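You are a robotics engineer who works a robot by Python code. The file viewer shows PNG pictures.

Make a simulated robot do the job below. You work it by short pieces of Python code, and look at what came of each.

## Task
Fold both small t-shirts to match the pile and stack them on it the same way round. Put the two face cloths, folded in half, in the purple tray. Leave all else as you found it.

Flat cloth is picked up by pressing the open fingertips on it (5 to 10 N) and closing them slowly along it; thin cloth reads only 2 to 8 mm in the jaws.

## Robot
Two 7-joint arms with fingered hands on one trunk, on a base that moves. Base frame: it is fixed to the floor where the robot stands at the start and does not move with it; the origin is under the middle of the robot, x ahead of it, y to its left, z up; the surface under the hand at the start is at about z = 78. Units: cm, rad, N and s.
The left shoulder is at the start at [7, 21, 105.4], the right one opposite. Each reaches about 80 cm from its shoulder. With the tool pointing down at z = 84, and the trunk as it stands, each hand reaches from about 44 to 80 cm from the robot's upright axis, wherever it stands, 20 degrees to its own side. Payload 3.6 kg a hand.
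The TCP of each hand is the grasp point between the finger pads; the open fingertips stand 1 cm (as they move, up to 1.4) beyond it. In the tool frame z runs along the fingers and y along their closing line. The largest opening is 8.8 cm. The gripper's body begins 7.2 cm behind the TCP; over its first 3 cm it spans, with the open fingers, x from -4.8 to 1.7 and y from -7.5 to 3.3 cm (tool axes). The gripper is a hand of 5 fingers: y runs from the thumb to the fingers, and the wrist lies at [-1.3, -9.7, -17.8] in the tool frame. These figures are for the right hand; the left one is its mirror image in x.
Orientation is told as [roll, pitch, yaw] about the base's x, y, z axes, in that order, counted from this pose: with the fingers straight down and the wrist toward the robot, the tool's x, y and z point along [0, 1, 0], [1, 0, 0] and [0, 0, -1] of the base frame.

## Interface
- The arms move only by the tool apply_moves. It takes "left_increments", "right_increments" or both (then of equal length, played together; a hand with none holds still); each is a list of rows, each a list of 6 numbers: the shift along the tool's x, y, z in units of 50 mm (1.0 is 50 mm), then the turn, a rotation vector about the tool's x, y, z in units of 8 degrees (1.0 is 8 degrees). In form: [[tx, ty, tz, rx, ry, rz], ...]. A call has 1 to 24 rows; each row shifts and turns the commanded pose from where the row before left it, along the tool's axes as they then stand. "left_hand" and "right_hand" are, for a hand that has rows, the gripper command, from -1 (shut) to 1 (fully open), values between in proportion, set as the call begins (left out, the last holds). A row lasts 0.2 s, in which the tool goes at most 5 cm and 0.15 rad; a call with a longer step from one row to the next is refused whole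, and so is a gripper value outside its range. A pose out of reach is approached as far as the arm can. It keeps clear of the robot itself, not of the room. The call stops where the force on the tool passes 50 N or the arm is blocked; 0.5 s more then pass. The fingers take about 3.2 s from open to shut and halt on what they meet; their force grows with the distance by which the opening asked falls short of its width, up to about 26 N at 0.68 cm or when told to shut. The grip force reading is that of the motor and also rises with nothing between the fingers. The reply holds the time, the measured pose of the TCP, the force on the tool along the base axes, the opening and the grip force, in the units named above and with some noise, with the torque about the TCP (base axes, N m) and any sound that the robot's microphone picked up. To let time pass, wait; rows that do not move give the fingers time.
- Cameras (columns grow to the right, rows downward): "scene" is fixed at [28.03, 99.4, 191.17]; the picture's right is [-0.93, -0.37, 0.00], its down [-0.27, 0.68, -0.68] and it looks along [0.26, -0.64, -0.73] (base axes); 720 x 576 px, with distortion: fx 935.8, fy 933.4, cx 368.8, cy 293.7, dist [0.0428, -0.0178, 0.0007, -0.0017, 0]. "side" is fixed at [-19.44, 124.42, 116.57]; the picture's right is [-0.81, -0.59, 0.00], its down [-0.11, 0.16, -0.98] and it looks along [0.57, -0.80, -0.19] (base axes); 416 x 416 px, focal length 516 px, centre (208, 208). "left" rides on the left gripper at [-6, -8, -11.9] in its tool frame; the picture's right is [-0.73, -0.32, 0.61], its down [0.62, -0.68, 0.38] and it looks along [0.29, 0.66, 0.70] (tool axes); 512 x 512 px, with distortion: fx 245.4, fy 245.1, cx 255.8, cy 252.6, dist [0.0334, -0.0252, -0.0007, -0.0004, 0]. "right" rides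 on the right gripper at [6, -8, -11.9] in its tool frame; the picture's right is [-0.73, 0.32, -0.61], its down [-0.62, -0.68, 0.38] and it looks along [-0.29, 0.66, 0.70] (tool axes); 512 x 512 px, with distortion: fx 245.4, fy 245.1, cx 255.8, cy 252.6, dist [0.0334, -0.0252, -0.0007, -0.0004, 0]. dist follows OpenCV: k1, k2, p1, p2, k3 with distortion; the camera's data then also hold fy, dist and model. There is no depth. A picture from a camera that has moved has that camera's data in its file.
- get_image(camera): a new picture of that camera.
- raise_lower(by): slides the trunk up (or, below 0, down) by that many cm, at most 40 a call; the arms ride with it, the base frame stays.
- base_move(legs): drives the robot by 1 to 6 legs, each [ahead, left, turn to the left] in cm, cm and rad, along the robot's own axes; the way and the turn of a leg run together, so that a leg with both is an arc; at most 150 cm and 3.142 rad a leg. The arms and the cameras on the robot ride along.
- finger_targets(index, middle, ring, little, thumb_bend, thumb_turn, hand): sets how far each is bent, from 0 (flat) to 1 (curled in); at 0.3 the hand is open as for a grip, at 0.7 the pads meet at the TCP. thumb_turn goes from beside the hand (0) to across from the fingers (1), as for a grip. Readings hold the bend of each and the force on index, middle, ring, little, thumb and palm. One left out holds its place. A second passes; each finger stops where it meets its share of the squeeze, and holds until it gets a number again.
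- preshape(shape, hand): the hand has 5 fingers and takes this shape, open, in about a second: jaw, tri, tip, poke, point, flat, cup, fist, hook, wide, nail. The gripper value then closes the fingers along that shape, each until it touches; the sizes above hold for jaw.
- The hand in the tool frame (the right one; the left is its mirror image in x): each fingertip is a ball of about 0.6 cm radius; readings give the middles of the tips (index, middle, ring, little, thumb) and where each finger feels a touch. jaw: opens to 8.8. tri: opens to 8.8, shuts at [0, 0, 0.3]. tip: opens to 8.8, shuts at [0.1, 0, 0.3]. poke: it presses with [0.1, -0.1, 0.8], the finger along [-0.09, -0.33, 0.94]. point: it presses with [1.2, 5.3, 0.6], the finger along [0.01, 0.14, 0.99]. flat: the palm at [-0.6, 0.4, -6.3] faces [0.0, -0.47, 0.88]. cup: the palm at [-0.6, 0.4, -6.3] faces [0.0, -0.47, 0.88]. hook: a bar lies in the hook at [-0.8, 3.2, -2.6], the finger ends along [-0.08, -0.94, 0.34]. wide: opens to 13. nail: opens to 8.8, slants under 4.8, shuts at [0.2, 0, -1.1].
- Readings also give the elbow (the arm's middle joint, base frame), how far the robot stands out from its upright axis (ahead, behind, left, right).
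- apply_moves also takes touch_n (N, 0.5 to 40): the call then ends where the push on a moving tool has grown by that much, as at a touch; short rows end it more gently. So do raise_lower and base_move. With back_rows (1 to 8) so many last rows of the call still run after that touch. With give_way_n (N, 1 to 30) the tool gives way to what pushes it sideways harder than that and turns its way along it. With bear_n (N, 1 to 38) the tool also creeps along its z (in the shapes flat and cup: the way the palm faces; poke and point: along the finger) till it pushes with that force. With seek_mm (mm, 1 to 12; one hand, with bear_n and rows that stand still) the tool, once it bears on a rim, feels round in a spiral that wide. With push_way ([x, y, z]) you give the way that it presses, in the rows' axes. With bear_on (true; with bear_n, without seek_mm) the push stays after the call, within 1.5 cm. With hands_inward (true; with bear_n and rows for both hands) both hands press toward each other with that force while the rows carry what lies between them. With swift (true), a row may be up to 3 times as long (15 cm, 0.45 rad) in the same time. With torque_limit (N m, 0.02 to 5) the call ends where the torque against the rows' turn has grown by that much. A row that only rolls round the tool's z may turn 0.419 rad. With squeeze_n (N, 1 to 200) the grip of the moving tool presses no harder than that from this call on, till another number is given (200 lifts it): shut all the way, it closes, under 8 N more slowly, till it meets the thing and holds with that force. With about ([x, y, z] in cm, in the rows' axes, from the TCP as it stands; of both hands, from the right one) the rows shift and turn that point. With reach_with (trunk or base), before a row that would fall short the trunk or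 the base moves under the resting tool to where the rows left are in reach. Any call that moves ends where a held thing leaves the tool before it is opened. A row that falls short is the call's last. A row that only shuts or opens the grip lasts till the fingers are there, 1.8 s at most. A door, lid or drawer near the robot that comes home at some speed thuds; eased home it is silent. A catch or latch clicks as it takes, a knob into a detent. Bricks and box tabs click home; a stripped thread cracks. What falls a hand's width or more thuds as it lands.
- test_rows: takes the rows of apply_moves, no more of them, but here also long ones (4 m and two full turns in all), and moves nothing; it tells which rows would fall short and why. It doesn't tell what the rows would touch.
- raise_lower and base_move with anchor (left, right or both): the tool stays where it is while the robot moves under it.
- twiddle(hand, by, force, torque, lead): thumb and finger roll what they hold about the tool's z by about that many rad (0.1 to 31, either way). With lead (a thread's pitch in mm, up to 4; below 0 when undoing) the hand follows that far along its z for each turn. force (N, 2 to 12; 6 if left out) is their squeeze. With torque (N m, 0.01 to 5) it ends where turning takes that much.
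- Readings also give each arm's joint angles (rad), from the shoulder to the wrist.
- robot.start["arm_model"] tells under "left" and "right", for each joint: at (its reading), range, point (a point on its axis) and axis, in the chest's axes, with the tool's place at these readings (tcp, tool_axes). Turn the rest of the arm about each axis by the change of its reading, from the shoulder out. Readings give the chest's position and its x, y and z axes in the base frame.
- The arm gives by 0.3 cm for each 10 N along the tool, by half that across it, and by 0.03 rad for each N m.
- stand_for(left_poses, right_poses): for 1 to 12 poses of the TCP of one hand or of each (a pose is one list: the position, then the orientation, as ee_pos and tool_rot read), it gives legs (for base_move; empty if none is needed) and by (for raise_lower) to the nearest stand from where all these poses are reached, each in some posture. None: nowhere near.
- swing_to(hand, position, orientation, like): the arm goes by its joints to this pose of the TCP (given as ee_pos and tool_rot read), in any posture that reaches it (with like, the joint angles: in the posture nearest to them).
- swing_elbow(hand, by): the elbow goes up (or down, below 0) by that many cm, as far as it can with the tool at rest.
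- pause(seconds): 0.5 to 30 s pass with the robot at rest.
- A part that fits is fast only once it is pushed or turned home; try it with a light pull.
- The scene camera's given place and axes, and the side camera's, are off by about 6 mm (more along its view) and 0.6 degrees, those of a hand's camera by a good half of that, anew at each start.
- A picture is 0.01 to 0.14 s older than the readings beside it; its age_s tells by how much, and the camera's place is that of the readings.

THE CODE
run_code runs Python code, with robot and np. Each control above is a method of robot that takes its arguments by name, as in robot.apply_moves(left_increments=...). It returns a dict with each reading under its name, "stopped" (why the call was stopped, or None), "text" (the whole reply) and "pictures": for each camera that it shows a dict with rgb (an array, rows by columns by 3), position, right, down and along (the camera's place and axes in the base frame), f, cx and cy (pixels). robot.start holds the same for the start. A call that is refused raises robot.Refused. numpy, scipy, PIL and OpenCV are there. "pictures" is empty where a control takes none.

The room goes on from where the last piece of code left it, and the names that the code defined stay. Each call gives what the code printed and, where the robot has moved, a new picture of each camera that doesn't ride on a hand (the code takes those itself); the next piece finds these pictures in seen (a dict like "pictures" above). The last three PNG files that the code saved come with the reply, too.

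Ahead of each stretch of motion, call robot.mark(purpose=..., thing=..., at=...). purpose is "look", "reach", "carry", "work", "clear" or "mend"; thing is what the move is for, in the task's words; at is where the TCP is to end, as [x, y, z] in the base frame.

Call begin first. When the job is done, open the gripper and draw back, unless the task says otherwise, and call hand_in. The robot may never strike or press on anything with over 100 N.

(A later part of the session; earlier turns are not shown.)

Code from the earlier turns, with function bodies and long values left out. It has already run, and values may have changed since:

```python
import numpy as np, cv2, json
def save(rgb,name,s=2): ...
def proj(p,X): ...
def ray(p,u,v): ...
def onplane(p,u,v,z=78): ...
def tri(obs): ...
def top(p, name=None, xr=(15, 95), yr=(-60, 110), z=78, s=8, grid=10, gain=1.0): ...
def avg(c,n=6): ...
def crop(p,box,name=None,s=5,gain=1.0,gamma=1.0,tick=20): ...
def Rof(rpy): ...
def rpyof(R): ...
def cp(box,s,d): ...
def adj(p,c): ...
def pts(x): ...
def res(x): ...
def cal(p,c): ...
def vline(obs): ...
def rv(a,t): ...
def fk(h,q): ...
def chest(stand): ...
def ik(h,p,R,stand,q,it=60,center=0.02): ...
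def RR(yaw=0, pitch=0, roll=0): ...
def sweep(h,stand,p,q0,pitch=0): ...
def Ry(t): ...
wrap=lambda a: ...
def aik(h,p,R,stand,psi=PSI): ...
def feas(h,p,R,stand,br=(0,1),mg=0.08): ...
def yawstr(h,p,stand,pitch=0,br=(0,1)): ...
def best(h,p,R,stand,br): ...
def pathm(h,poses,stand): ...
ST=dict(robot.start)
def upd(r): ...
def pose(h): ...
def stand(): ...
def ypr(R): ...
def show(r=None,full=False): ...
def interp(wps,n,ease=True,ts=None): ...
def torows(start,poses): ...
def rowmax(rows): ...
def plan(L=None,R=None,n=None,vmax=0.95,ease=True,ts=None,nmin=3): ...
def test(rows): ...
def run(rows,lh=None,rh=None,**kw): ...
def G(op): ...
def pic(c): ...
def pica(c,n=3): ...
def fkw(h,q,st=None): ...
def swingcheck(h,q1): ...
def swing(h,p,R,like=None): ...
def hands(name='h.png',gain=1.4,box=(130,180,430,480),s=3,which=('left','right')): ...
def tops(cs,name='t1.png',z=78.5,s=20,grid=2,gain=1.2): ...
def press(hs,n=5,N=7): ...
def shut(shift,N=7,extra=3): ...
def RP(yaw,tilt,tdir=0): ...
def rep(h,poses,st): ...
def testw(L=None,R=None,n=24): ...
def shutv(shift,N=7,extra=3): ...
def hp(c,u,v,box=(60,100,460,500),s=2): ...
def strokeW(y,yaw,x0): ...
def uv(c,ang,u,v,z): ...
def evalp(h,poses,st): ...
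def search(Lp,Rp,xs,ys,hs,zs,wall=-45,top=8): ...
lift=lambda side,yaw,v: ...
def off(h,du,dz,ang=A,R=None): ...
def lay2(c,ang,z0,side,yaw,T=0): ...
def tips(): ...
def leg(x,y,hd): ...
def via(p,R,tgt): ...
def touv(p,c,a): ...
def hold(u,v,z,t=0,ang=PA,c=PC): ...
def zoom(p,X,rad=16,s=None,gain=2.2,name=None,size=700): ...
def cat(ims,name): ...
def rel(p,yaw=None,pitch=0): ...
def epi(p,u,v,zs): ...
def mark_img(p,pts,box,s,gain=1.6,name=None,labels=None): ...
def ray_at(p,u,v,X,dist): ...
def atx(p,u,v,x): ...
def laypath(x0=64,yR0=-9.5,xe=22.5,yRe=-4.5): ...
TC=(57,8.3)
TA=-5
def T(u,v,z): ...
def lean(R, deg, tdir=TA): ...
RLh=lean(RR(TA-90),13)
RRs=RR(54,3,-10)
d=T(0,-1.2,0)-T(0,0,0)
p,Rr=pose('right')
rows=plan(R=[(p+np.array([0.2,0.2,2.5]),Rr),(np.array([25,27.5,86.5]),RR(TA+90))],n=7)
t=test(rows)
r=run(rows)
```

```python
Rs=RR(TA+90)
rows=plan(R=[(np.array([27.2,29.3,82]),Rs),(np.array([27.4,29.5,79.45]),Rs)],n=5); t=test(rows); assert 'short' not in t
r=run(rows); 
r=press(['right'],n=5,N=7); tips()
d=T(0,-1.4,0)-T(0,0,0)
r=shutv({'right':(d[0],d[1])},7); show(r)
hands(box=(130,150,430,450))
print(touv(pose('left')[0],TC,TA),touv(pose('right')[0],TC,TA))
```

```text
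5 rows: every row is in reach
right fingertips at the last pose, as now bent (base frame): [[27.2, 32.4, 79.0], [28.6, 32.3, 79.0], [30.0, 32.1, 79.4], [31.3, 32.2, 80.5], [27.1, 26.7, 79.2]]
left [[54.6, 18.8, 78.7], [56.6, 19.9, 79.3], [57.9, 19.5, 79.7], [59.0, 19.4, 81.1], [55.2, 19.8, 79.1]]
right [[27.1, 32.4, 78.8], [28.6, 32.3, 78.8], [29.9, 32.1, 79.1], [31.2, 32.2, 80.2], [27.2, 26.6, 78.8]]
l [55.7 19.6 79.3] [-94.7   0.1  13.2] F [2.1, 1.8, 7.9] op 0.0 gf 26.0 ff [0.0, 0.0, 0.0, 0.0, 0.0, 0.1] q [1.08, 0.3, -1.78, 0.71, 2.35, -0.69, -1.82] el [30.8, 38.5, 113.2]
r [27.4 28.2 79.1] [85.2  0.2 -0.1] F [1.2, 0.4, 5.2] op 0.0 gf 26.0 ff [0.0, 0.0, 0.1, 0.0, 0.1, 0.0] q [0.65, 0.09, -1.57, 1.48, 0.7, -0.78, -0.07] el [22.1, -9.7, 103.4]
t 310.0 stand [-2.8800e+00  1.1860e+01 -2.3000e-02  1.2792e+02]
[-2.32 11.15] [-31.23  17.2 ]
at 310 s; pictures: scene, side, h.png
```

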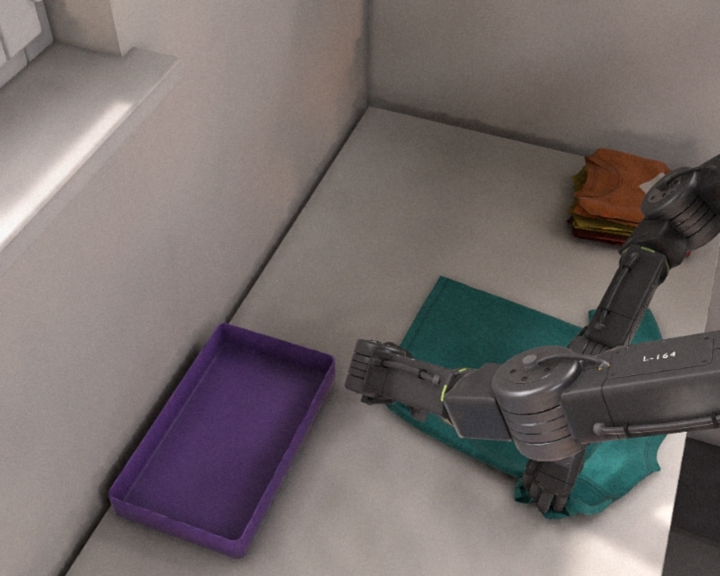

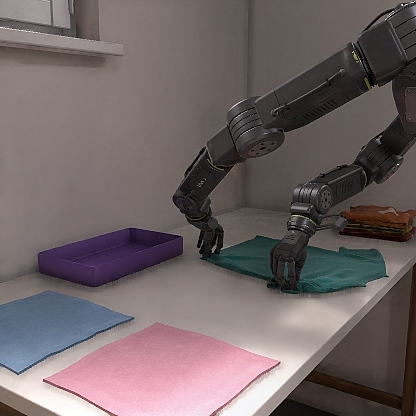

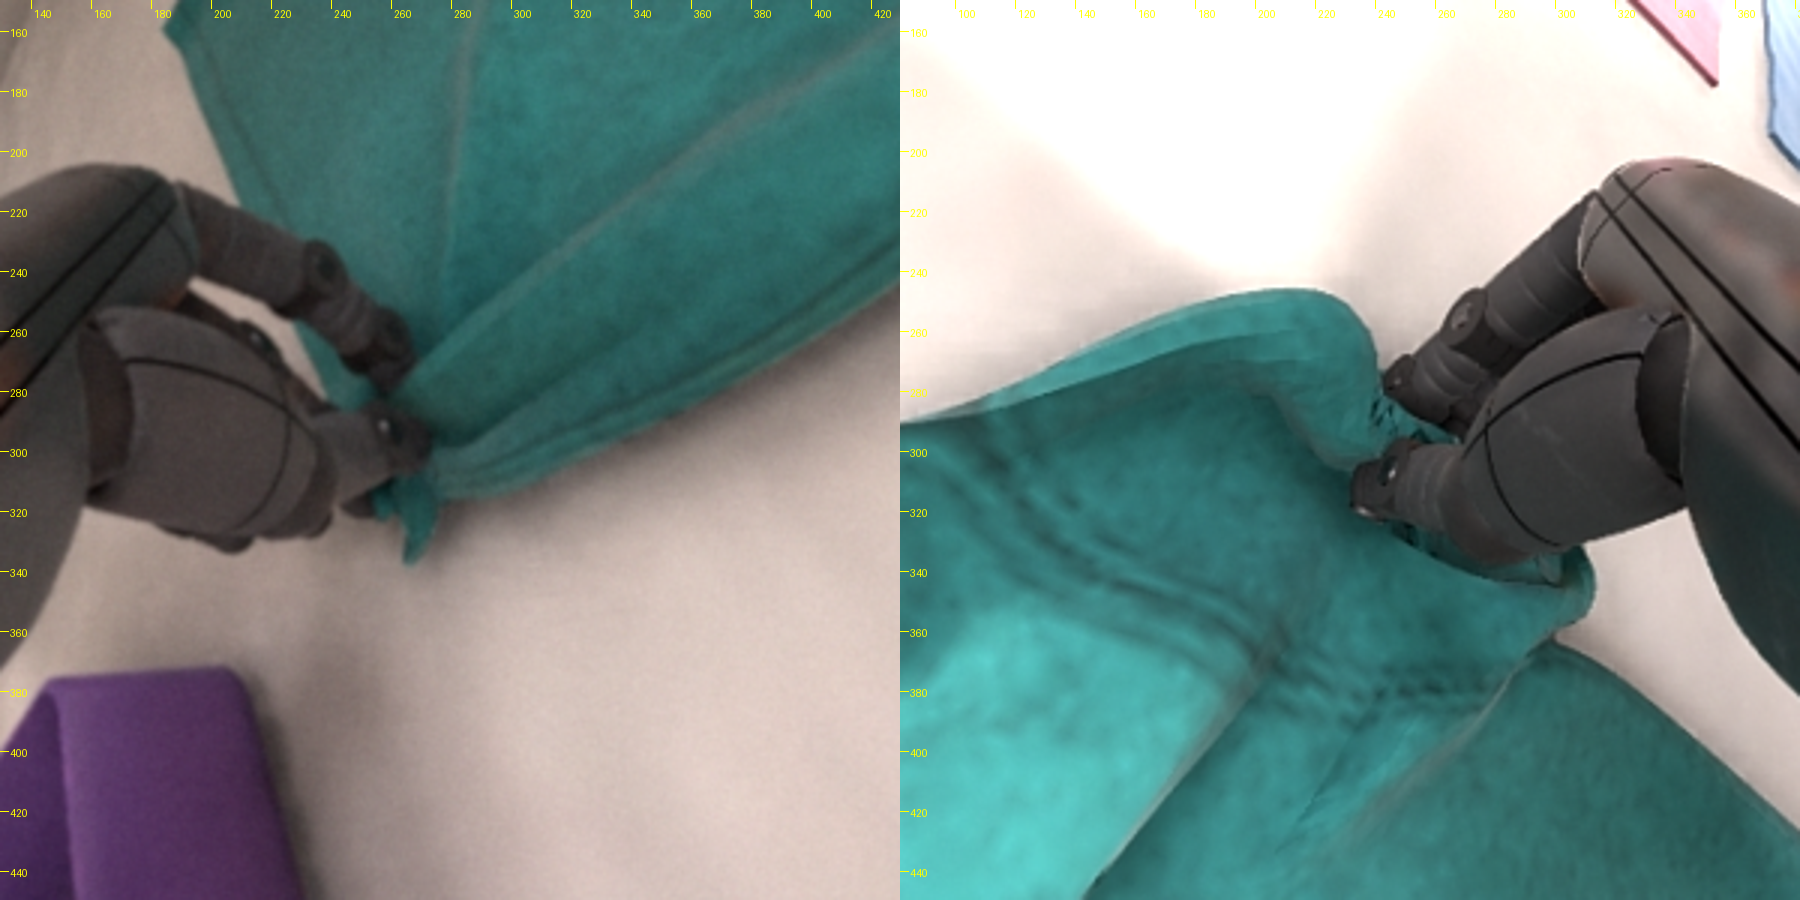

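```python
robot.mark(purpose='work',thing='teal t-shirt: fold the left side in',at=T(-31.3,3.1,81.8).tolist())
Rw=[(T(-31.3,v,z),RR(TA+90,p)) for v,z,p in [(16.3,83,5),(13,87.3,14),(8.8,88.3,24),(5,86,31),(3.0,81.8,35)]]
Lw=[(T(-2.3,v,z),lean(RR(TA-90,p),13)) for v,z,p in [(11.1,81,-3),(10.4,82.8,-9),(9.4,83.2,-16),(8.3,82.4,-22),(7.7,81,-26)]]
rows=plan(L=Lw,R=Rw,n=14); t=test(rows); assert 'short' not in t
r=run(rows); show(r)
hands(box=(60,100,460,500),s=2)
tops([('left',(14,62),(-10,30)),('scene',(14,62),(-10,30))],z=79.3,s=22,grid=2,gain=1.4)
```

```text
14 rows: every row is in reach
left fingertips at the last pose, as now bent (base frame): [[54.2, 15.7, 79.8], [56.1, 16.6, 80.9], [57.5, 16.2, 81.1], [58.5, 15.5, 82.4], [54.8, 16.4, 80.5]]
right fingertips at the last pose, as now bent (base frame): [[25.4, 14.6, 81.5], [27.0, 14.4, 81.6], [28.3, 13.8, 81.5], [29.5, 13.1, 82.5], [25.9, 13.5, 80.9]]
l [55.3 16.3 80.7] [-89.  -25.3  14.5] F [0.3, -0.2, -0.2] op 0.0 gf 26.5 ff [0.1, 0.0, 0.0, 0.0, 0.0, 0.0] q [1.32, 0.09, -2.22, 0.88, 1.81, -0.6, -0.86] el [33.7, 32.5, 118.5]
r [26.  14.1 81.6] [84.6 34.7  0.2] F [1.5, 1.9, 2.1] op 0.0 gf 25.6 ff [0.1, 0.0, 0.1, 0.0, 0.1, 0.0] q [0.96, 0.59, -2.16, 1.72, 1.02, 0.39, -0.24] el [24.1, -25.0, 111.2]
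t 314.4 stand [-2.7500e+00  1.1760e+01 -2.3000e-02  1.2787e+02]
at 314 s; pictures: scene, side, h.png, t1.png
```

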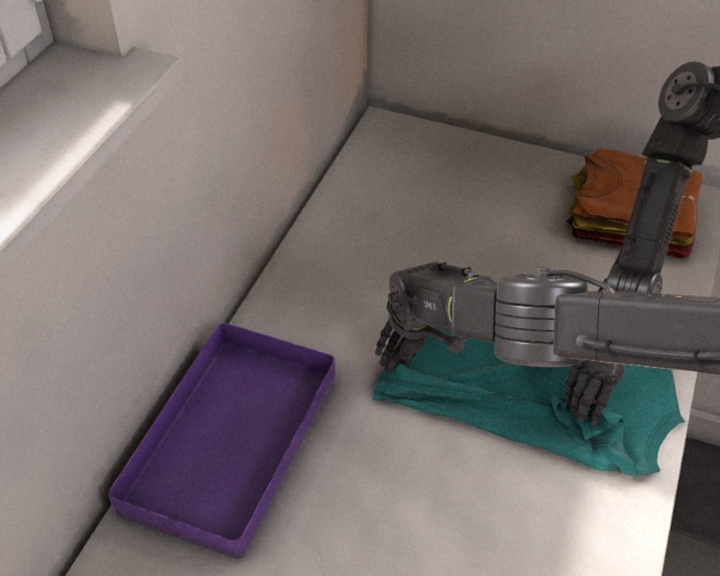

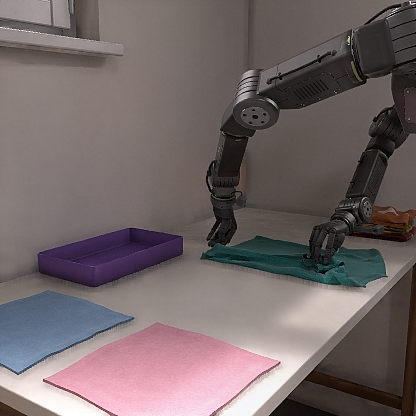

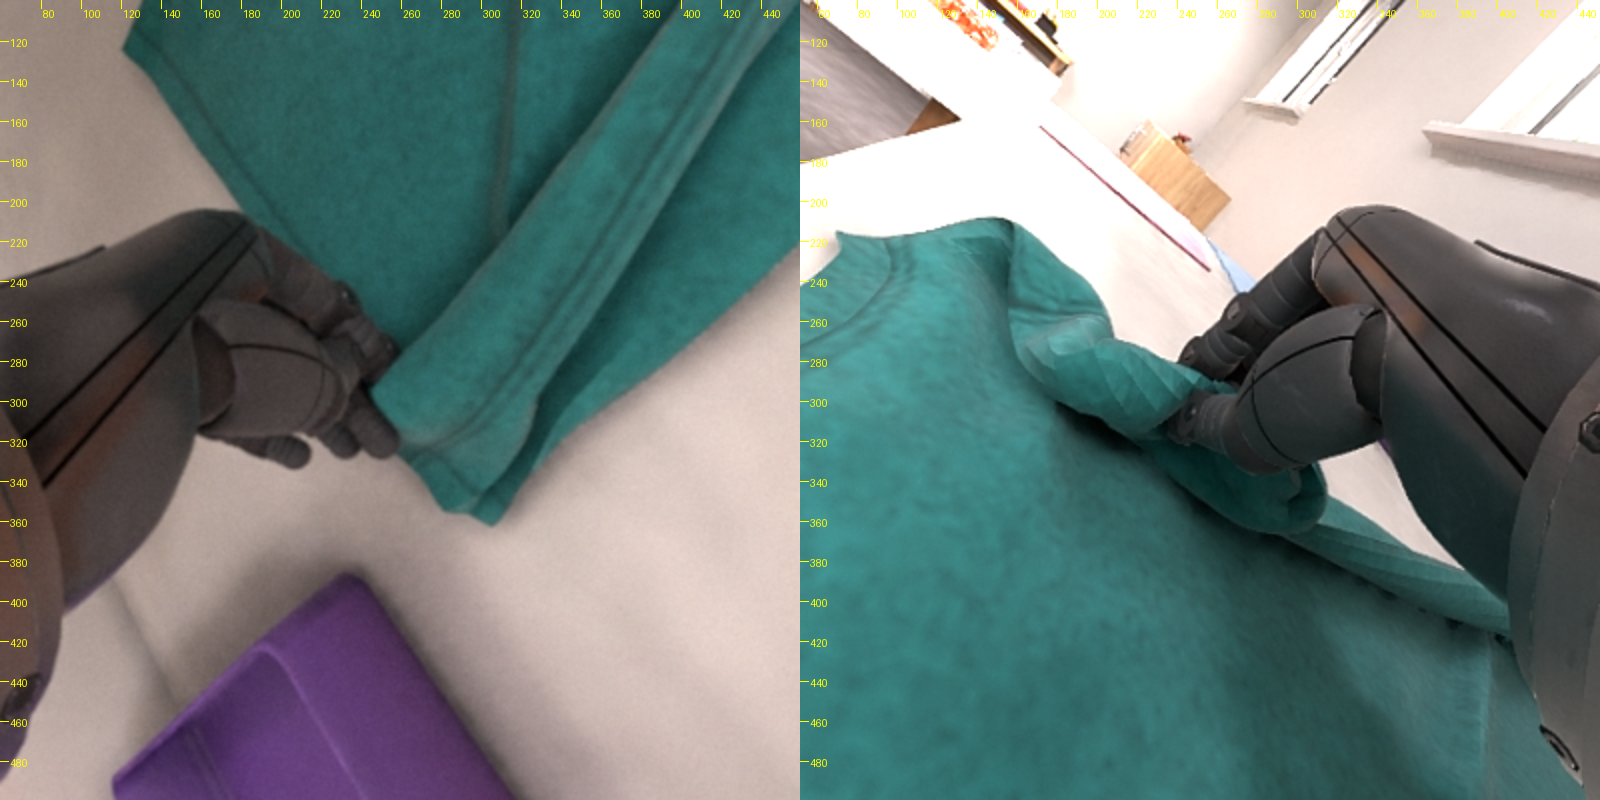

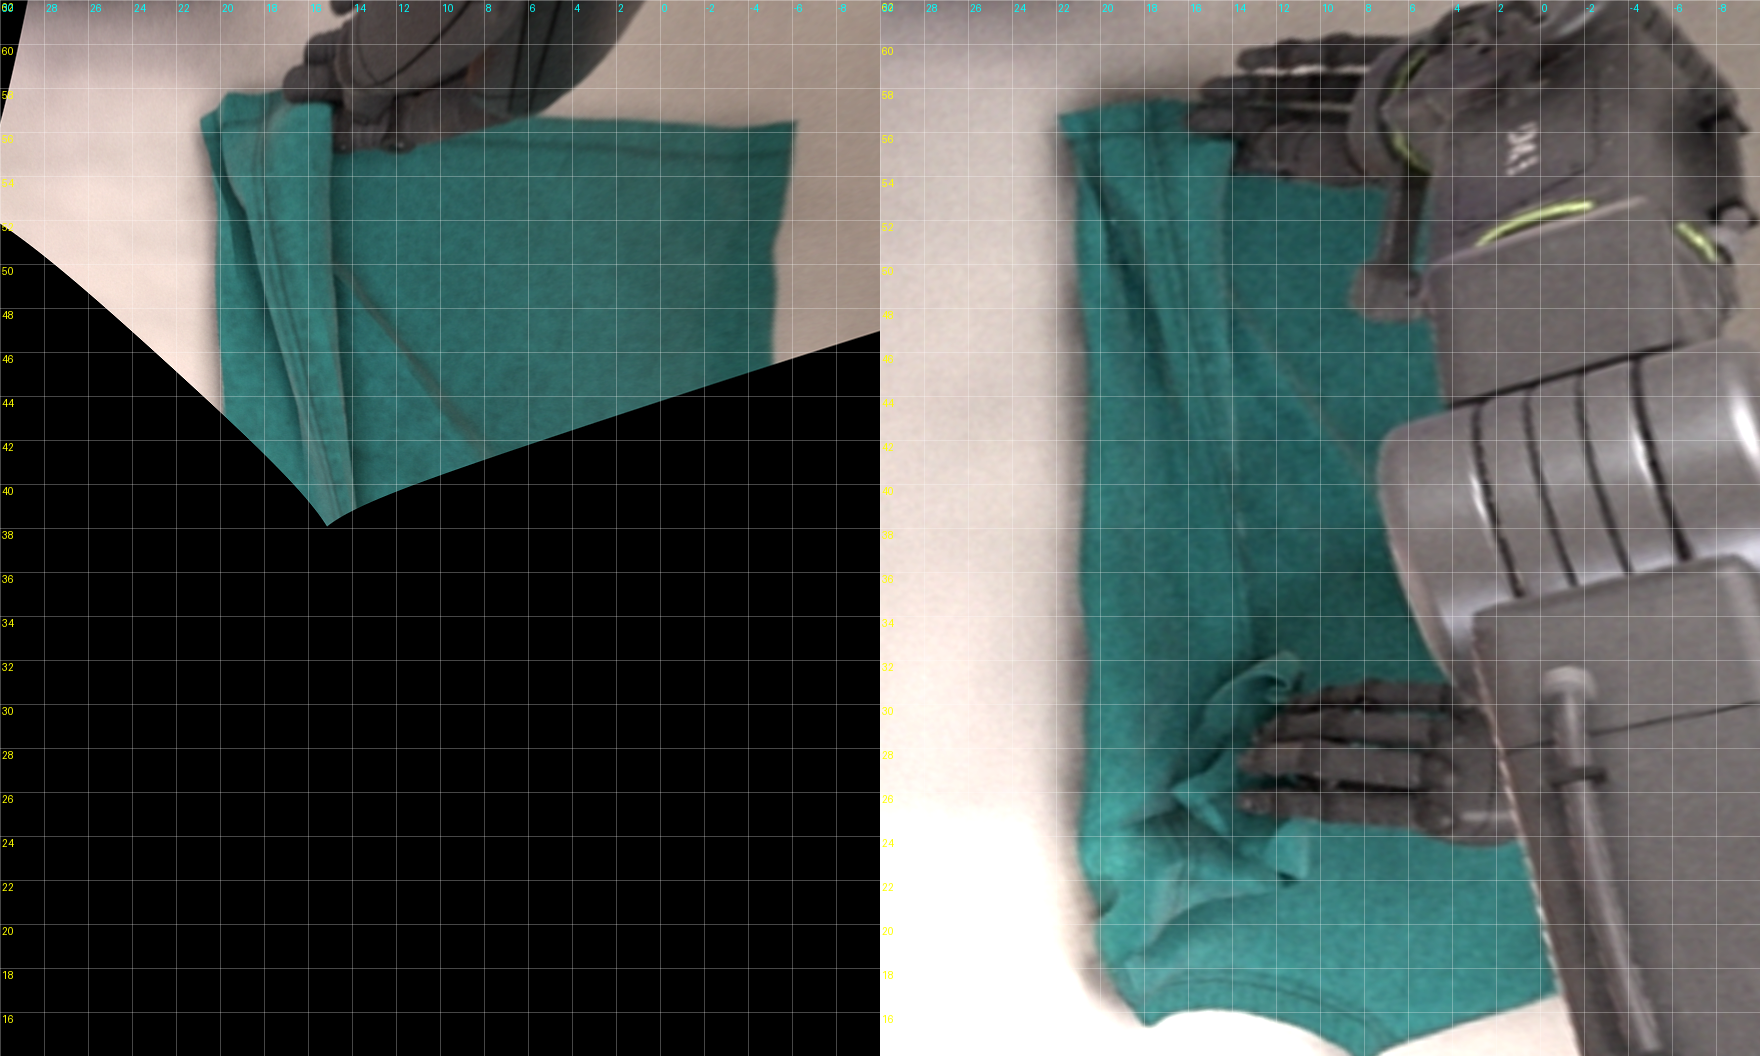

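```python
V={c:pica(c,3) for c in ['right','left','side','scene']}
crop(V['left'],(190,220,370,380),'a.png',s=7,gain=2.2)
crop(V['scene'],(350,320,480,430),'b.png',s=9,gain=2.0)
crop(V['side'],(190,215,290,285),'c.png',s=12,gain=2.2)
tips()
```

```text
left [[54.7, 16.4, 80.7], [56.0, 17.1, 81.5], [57.5, 16.2, 81.2], [58.6, 15.6, 82.4], [55.1, 13.7, 80.8]]
right [[25.5, 14.5, 81.4], [27.2, 14.5, 81.5], [28.3, 13.8, 81.5], [29.6, 13.2, 82.5], [26.2, 13.6, 81.1]]
at 314 s; pictures: a.png, b.png, c.png
```

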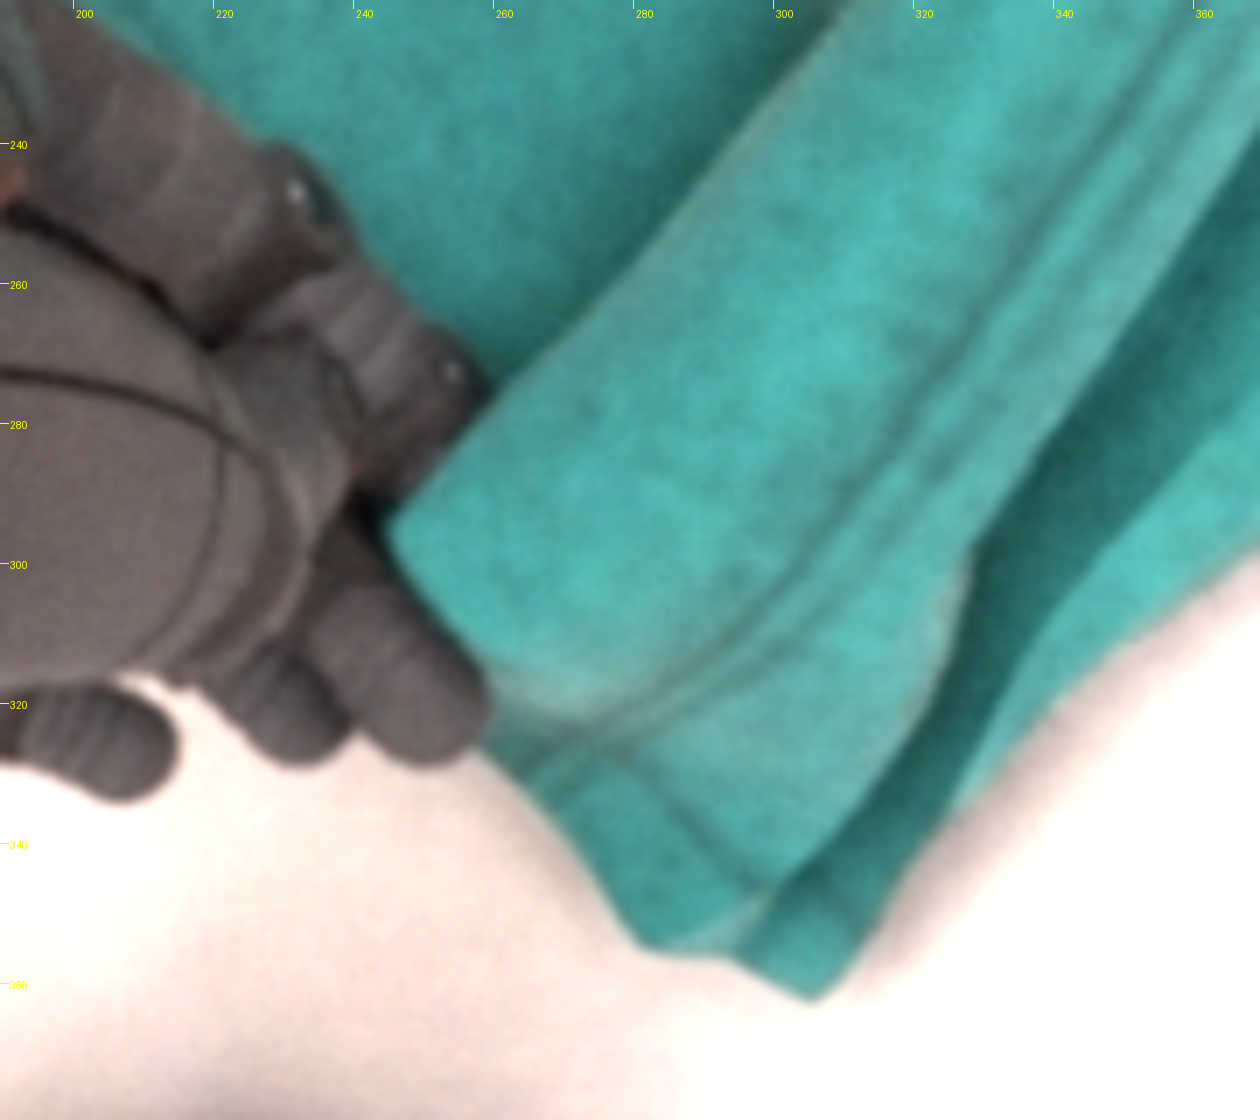

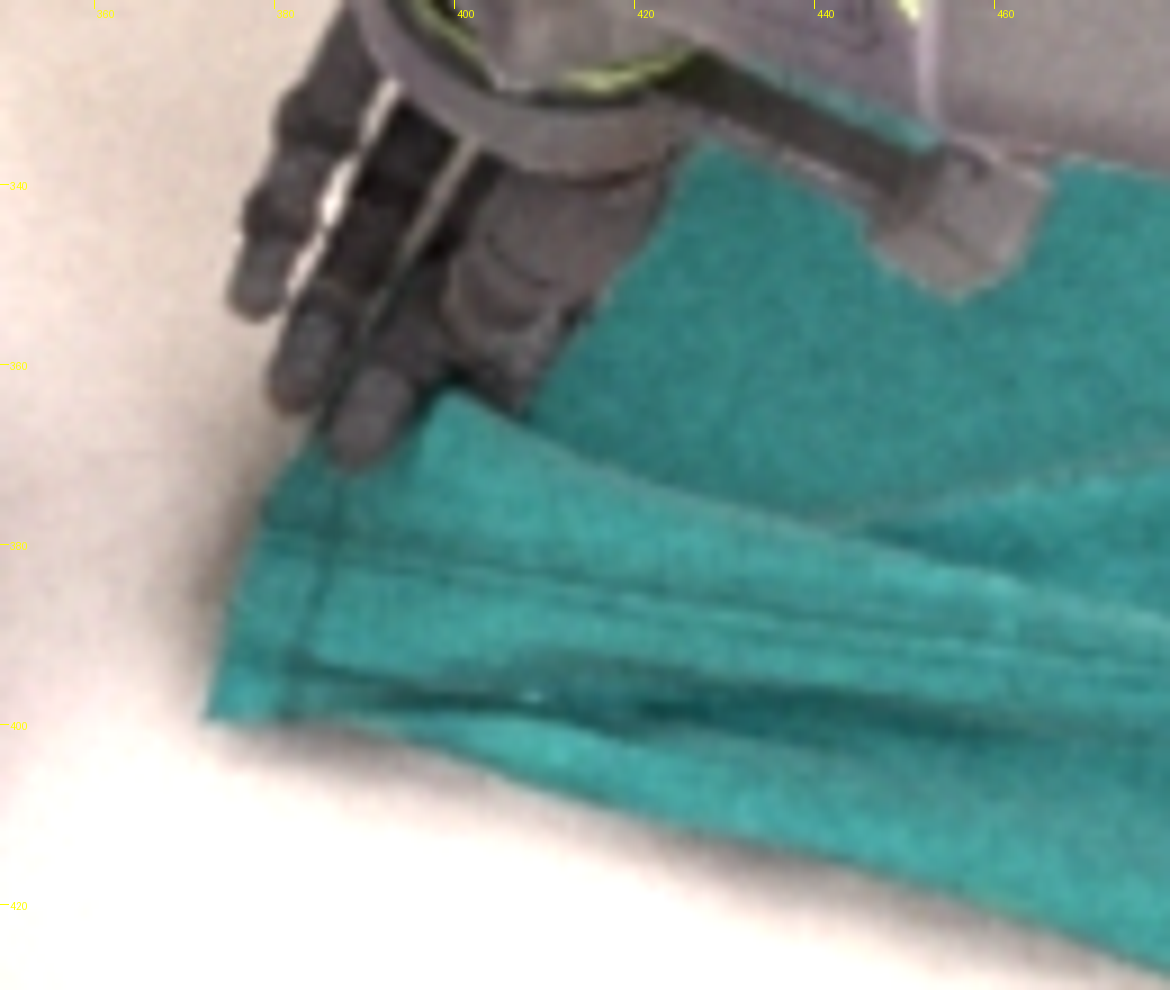

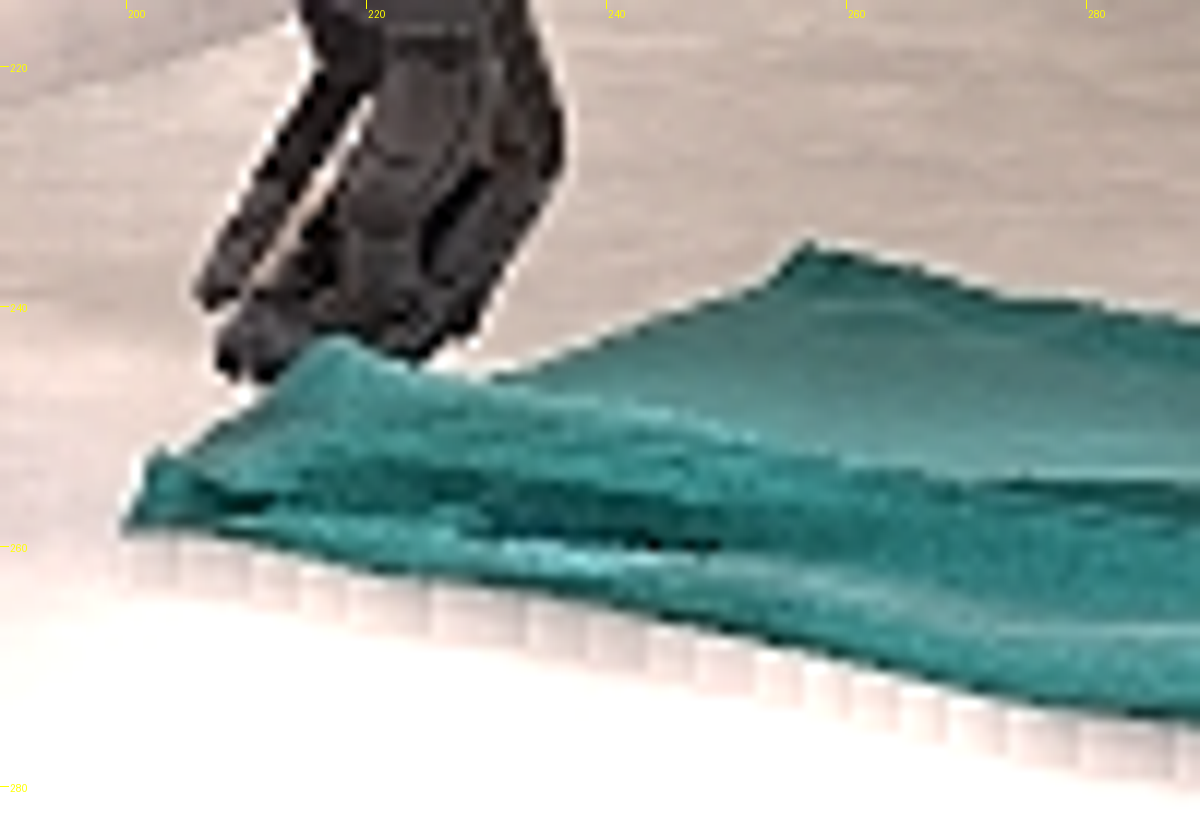

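```python
p,Rl=pose('left')
rows=plan(L=[(T(-2.3,5.8,81.5),Rl),(T(-2.3,3.7,81.3),Rl)],n=6); t=test(rows); assert 'short' not in t
r=run(rows); show(r); tips()
V={c:pica(c,3) for c in ['right','left','side','scene']}
crop(V['left'],(130,130,450,420),'a.png',s=4,gain=2.0)
crop(V['scene'],(350,300,560,470),'b.png',s=6,gain=2.0)
crop(V['side'],(190,215,330,295),'c.png',s=10,gain=2.2)
```

```text
6 rows: every row is in reach
left fingertips at the last pose, as now bent (base frame): [[54.5, 12.2, 81.3], [55.7, 12.9, 82.0], [57.2, 12.1, 81.7], [58.2, 11.4, 82.9], [54.8, 9.6, 81.3]]
l [55.  12.1 81.2] [-89.  -25.4  14.4] F [0.1, 0.5, 0.0] op 0.0 gf 25.7 ff [0.0, 0.0, 0.0, 0.0, 0.0, 0.0] q [1.25, 0.02, -2.07, 0.79, 1.66, -0.7, -0.82] el [33.1, 29.9, 117.01]
r [26.  14.1 81.6] [84.6 34.7  0.2] F [1.2, 2.0, 1.7] op 0.0 gf 26.3 ff [0.0, 0.0, 0.0, 0.0, 0.1, 0.1] q [0.96, 0.59, -2.16, 1.72, 1.02, 0.39, -0.24] el [24.1, -25.0, 111.2]
t 316.1 stand [-2.7500e+00  1.1730e+01 -2.3000e-02  1.2788e+02]
left [[54.5, 12.2, 81.3], [55.7, 12.9, 82.1], [57.3, 12.0, 81.7], [58.3, 11.4, 82.9], [54.8, 9.5, 81.4]]
right [[25.5, 14.5, 81.4], [27.2, 14.5, 81.5], [28.3, 13.8, 81.5], [29.6, 13.1, 82.5], [26.2, 13.6, 81.2]]
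at 316 s; pictures: scene, side, a.png, b.png, c.png
```

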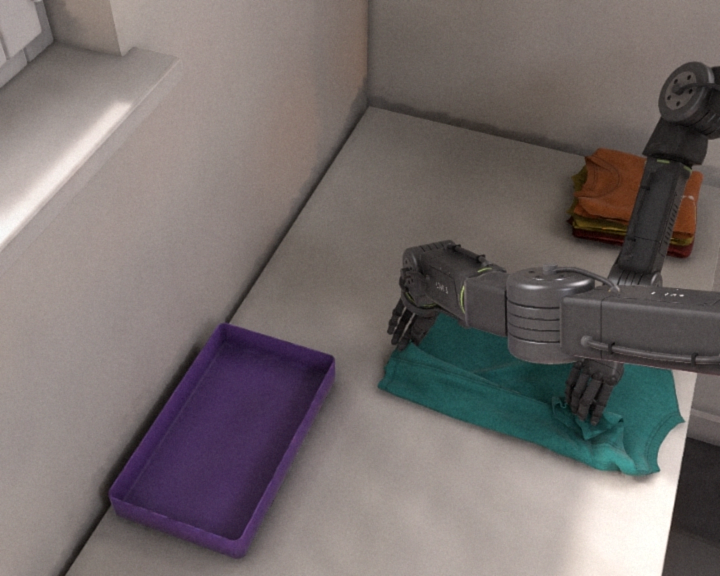

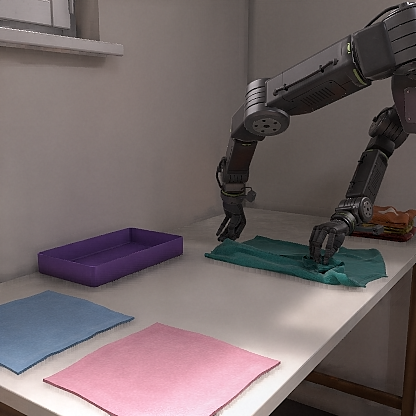

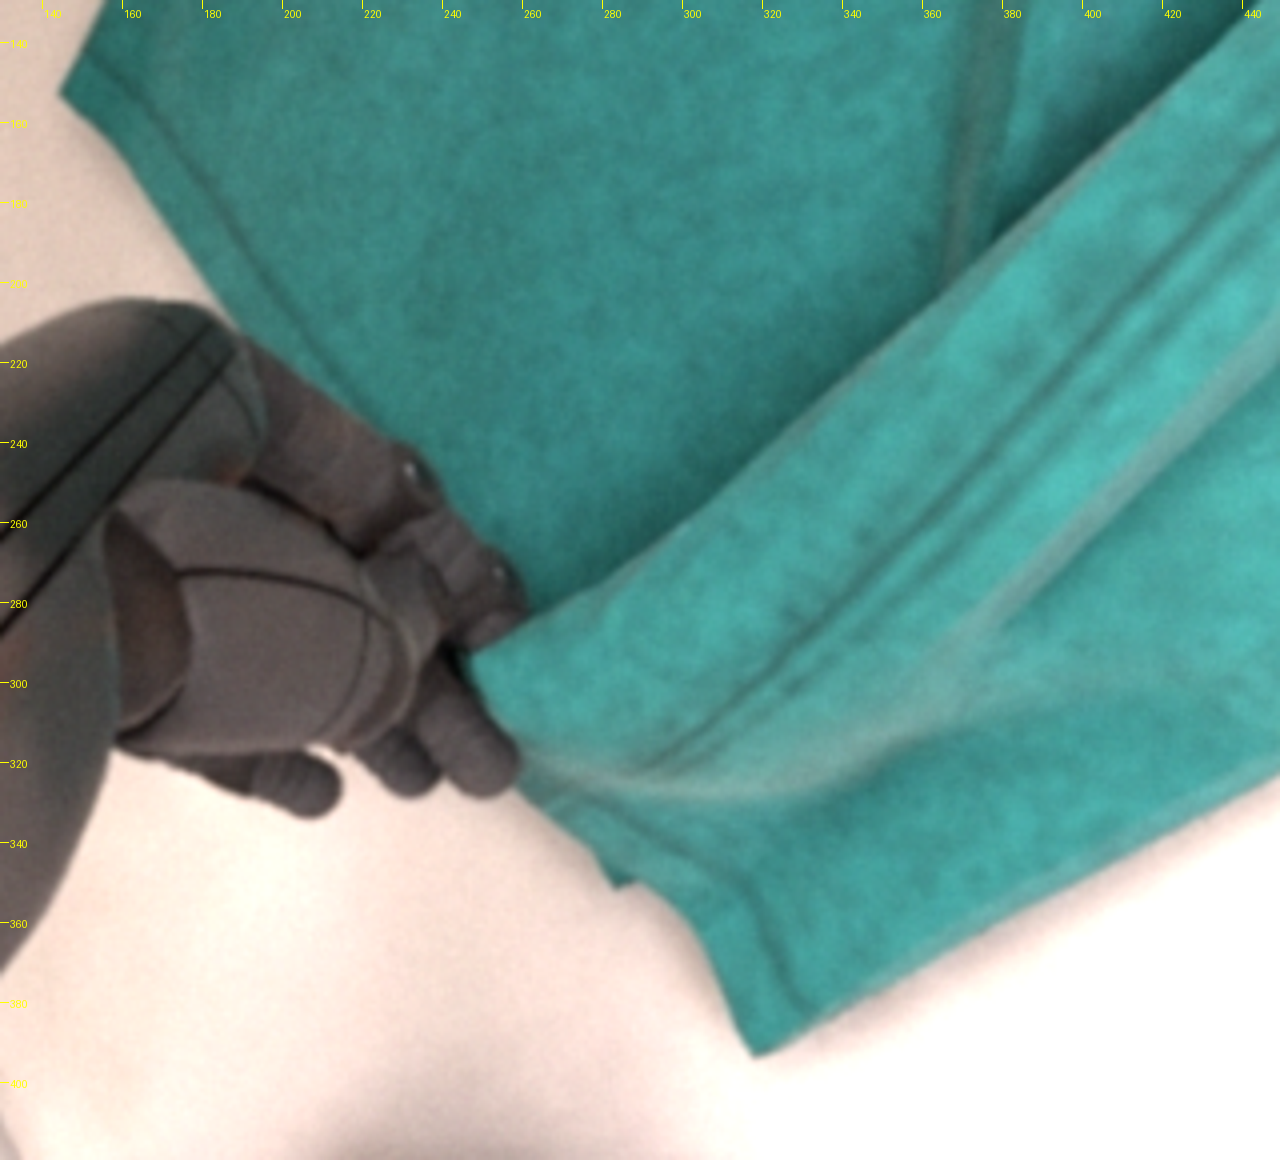

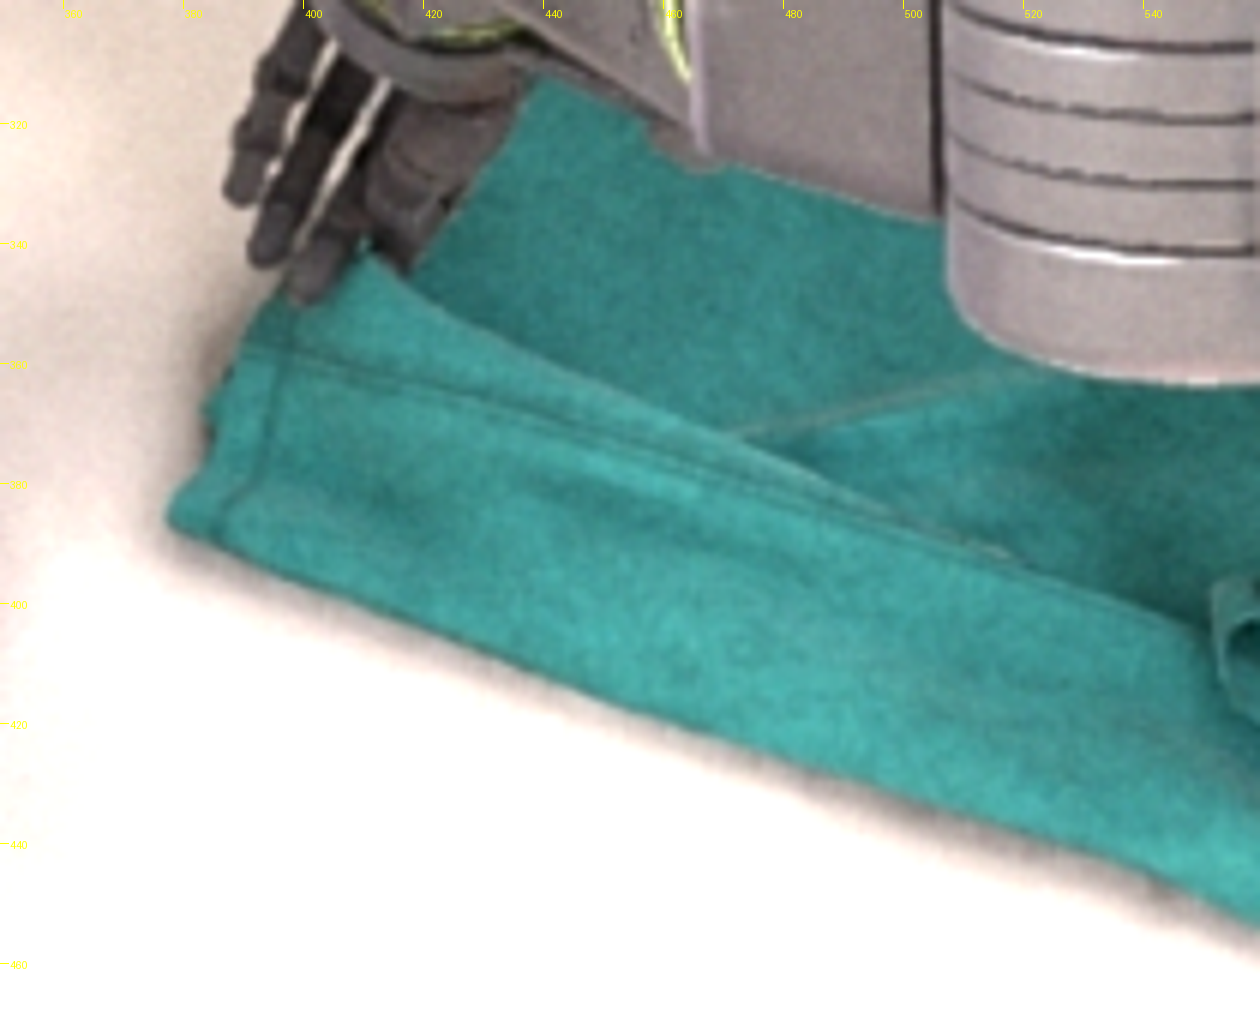

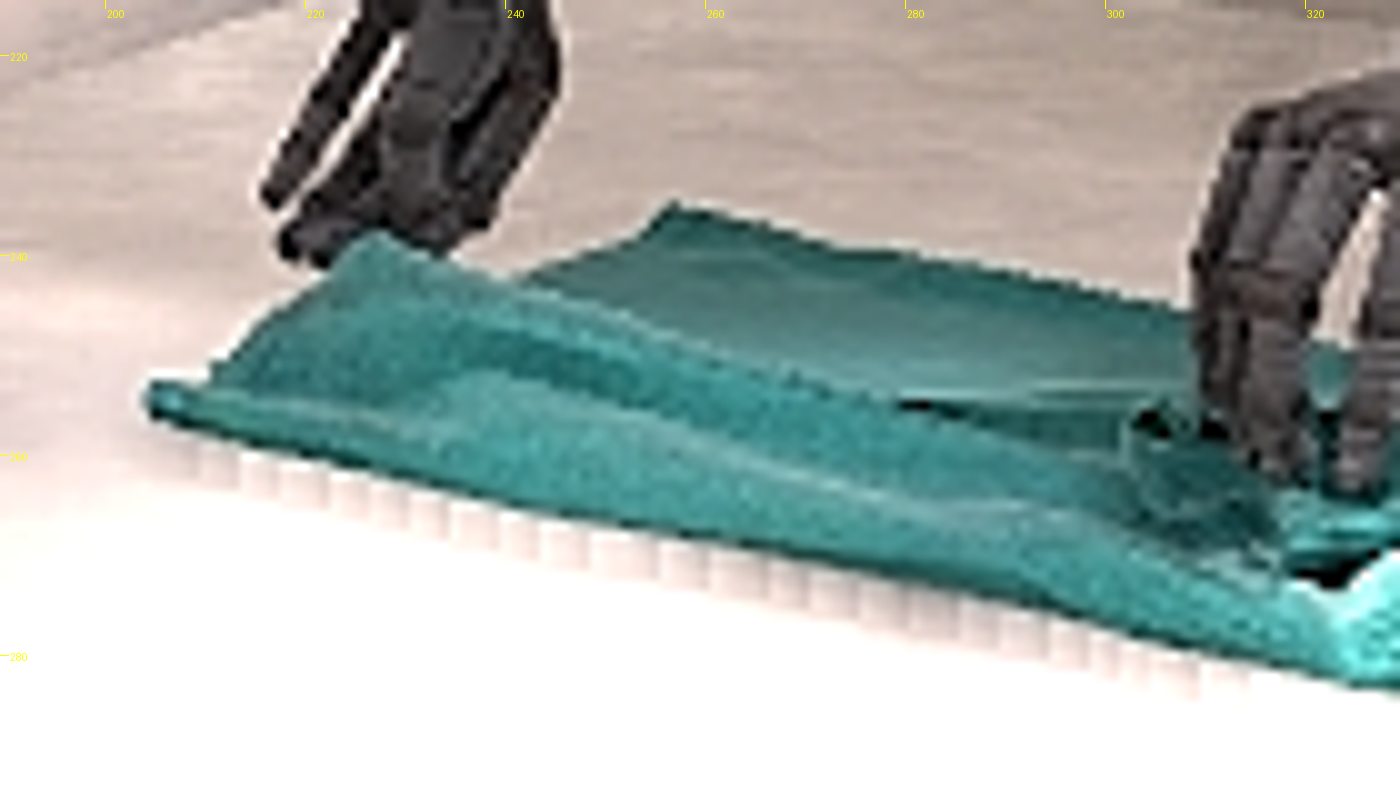

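```python
for u,v in [(377,385),(420,404),(470,421),(520,438),(560,454),(600,470),(620,472),(647,474),(683,421)]:
    p=onplane(V['scene'],u,v,78.6); print((u,v),p.round(1),touv(p,TC,TA))
for u,v in [(145,153),(318,393),(440,325)]:
    p=onplane(V['left'],u,v,78.8); print((u,v),p.round(1),touv(p,TC,TA))
```

```text
(377, 385) [57.3 18.7 78.6] [-0.63 10.34]
(420, 404) [50.1 19.5 78.6] [-7.86 10.55]
(470, 421) [42.3 19.6 78.6] [-15.62   9.94]
(520, 438) [34.7 19.6 78.6] [-23.15   9.35]
(560, 454) [28.8 20.1 78.6] [-29.15   9.26]
(600, 470) [23.  20.5 78.6] [-34.98   9.18]
(620, 472) [20.3 19.7 78.6] [-37.55   8.19]
(647, 474) [16.8 18.6 78.6] [-40.98   6.76]
(683, 421) [13.6  7.6 78.6] [-43.19  -4.52]
(145, 153) [56.7 -6.8 78.8] [  1.05 -15.03]
(318, 393) [57.8 18.7 78.8] [-0.12 10.47]
(440, 325) [49.2 19.  78.8] [-8.75 10.02]
at 316 s; pictures: none, as the robot has not moved
```

```python
p,Rl=pose('left'); p2,Rr=pose('right')
rows=plan(L=[(T(-2.3,1.3,80.7),Rl)],R=[(T(-31.3,2.5,81.3),Rr)],n=4); t=test(rows); assert 'short' not in t
r=run(rows); show(r)
print([touv(onplane(pic('scene'),377,385,78.6),TC,TA)])
robot.mark(purpose='clear',thing='teal t-shirt: let go of the left side',at=T(-31.3,-6,84).tolist())
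Lw=[(T(-2.3,1.0,80.9),Rl),(T(-2.3,-0.5,81.6),Rl),(T(-2.5,-2.5,83.5),lean(RR(TA-90,-15),10)),(T(-3,-3.5,86),lean(RR(TA-90,-5),6))]
Rw=[(T(-31.3,2.3,81.4),RR(TA+90,30)),(T(-31.3,0.5,81.1),RR(TA+90,15)),(T(-31.3,-4,80.8),RR(TA+90,0)),(T(-31.3,-8,81),RR(TA+90,-4))]
rows=plan(L=Lw,R=Rw,n=14,ts=[0,0.35,0.55,0.78,1]); t=test(rows); assert 'short' not in t
r=run(rows,lh=G(3.0),rh=G(2.6)); show(r)
hands(box=(60,100,460,500),s=2)
tops([('left',(14,62),(-10,30)),('scene',(14,62),(-10,30))],z=79.3,s=22,grid=2,gain=1.4)
```

```text
4 rows: every row is in reach
left fingertips at the last pose, as now bent (base frame): [[54.3, 9.9, 80.7], [55.5, 10.6, 81.5], [57.1, 9.8, 81.2], [58.1, 9.1, 82.4], [54.7, 7.2, 80.8]]
right fingertips at the last pose, as now bent (base frame): [[25.4, 14.0, 81.1], [27.1, 14.0, 81.2], [28.3, 13.3, 81.2], [29.5, 12.6, 82.1], [26.2, 13.0, 80.7]]
l [54.8  9.8 80.6] [-89.  -25.4  14.3] F [0.4, 0.3, -0.1] op 0.0 gf 25.7 ff [0.0, 0.1, 0.0, 0.1, 0.1, 0.0] q [1.18, -0.06, -1.96, 0.68, 1.58, -0.75, -0.85] el [32.1, 27.6, 115.3]
r [26.  13.5 81.3] [84.6 34.7  0.2] F [0.9, 3.5, 2.0] op 0.0 gf 26.4 ff [0.0, 0.0, 0.0, 0.1, 0.0, 0.0] q [0.96, 0.6, -2.18, 1.71, 1.01, 0.41, -0.23] el [24.1, -25.1, 111.3]
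t 317.7 stand [-2.7500e+00  1.1720e+01 -2.3000e-02  1.2787e+02]
[array([-0.63, 10.34])]
14 rows: every row is in reach
left fingertips at the last pose, as now bent (base frame): [[53.2, 5.2, 86.1], [54.6, 6.0, 86.4], [56.0, 5.0, 86.2], [57.2, 4.7, 87.4], [53.5, 2.7, 87.0]]
right fingertips at the last pose, as now bent (base frame): [[24.6, 3.3, 80.6], [26.3, 3.4, 80.6], [27.4, 2.8, 80.9], [28.7, 2.8, 82.0], [25.3, 2.4, 80.8]]
l [53.7  5.  86.1] [-94.4  -5.1   6.1] F [0.0, 0.5, -0.5] op 3.03 gf 0.0 ff [0.0, 0.0, 0.1, 0.0, 0.0, 0.0] q [1.08, 0.05, -1.42, 0.77, 1.6, -0.91, -1.13] el [31.6, 30.6, 113.7]
r [25.1  3.1 81. ] [85.2 -3.7 -0.2] F [0.6, 0.5, -0.7] op 2.65 gf 0.1 ff [0.1, 0.0, 0.0, 0.1, 0.0, 0.0] q [0.7, 0.86, -1.63, 2.05, 0.83, -0.67, -0.23] el [17.1, -31.1, 110.8]
t 320.9 stand [-2.7900e+00  1.1700e+01 -2.3000e-02  1.2785e+02]
at 321 s; pictures: scene, side, h.png, t1.png
```

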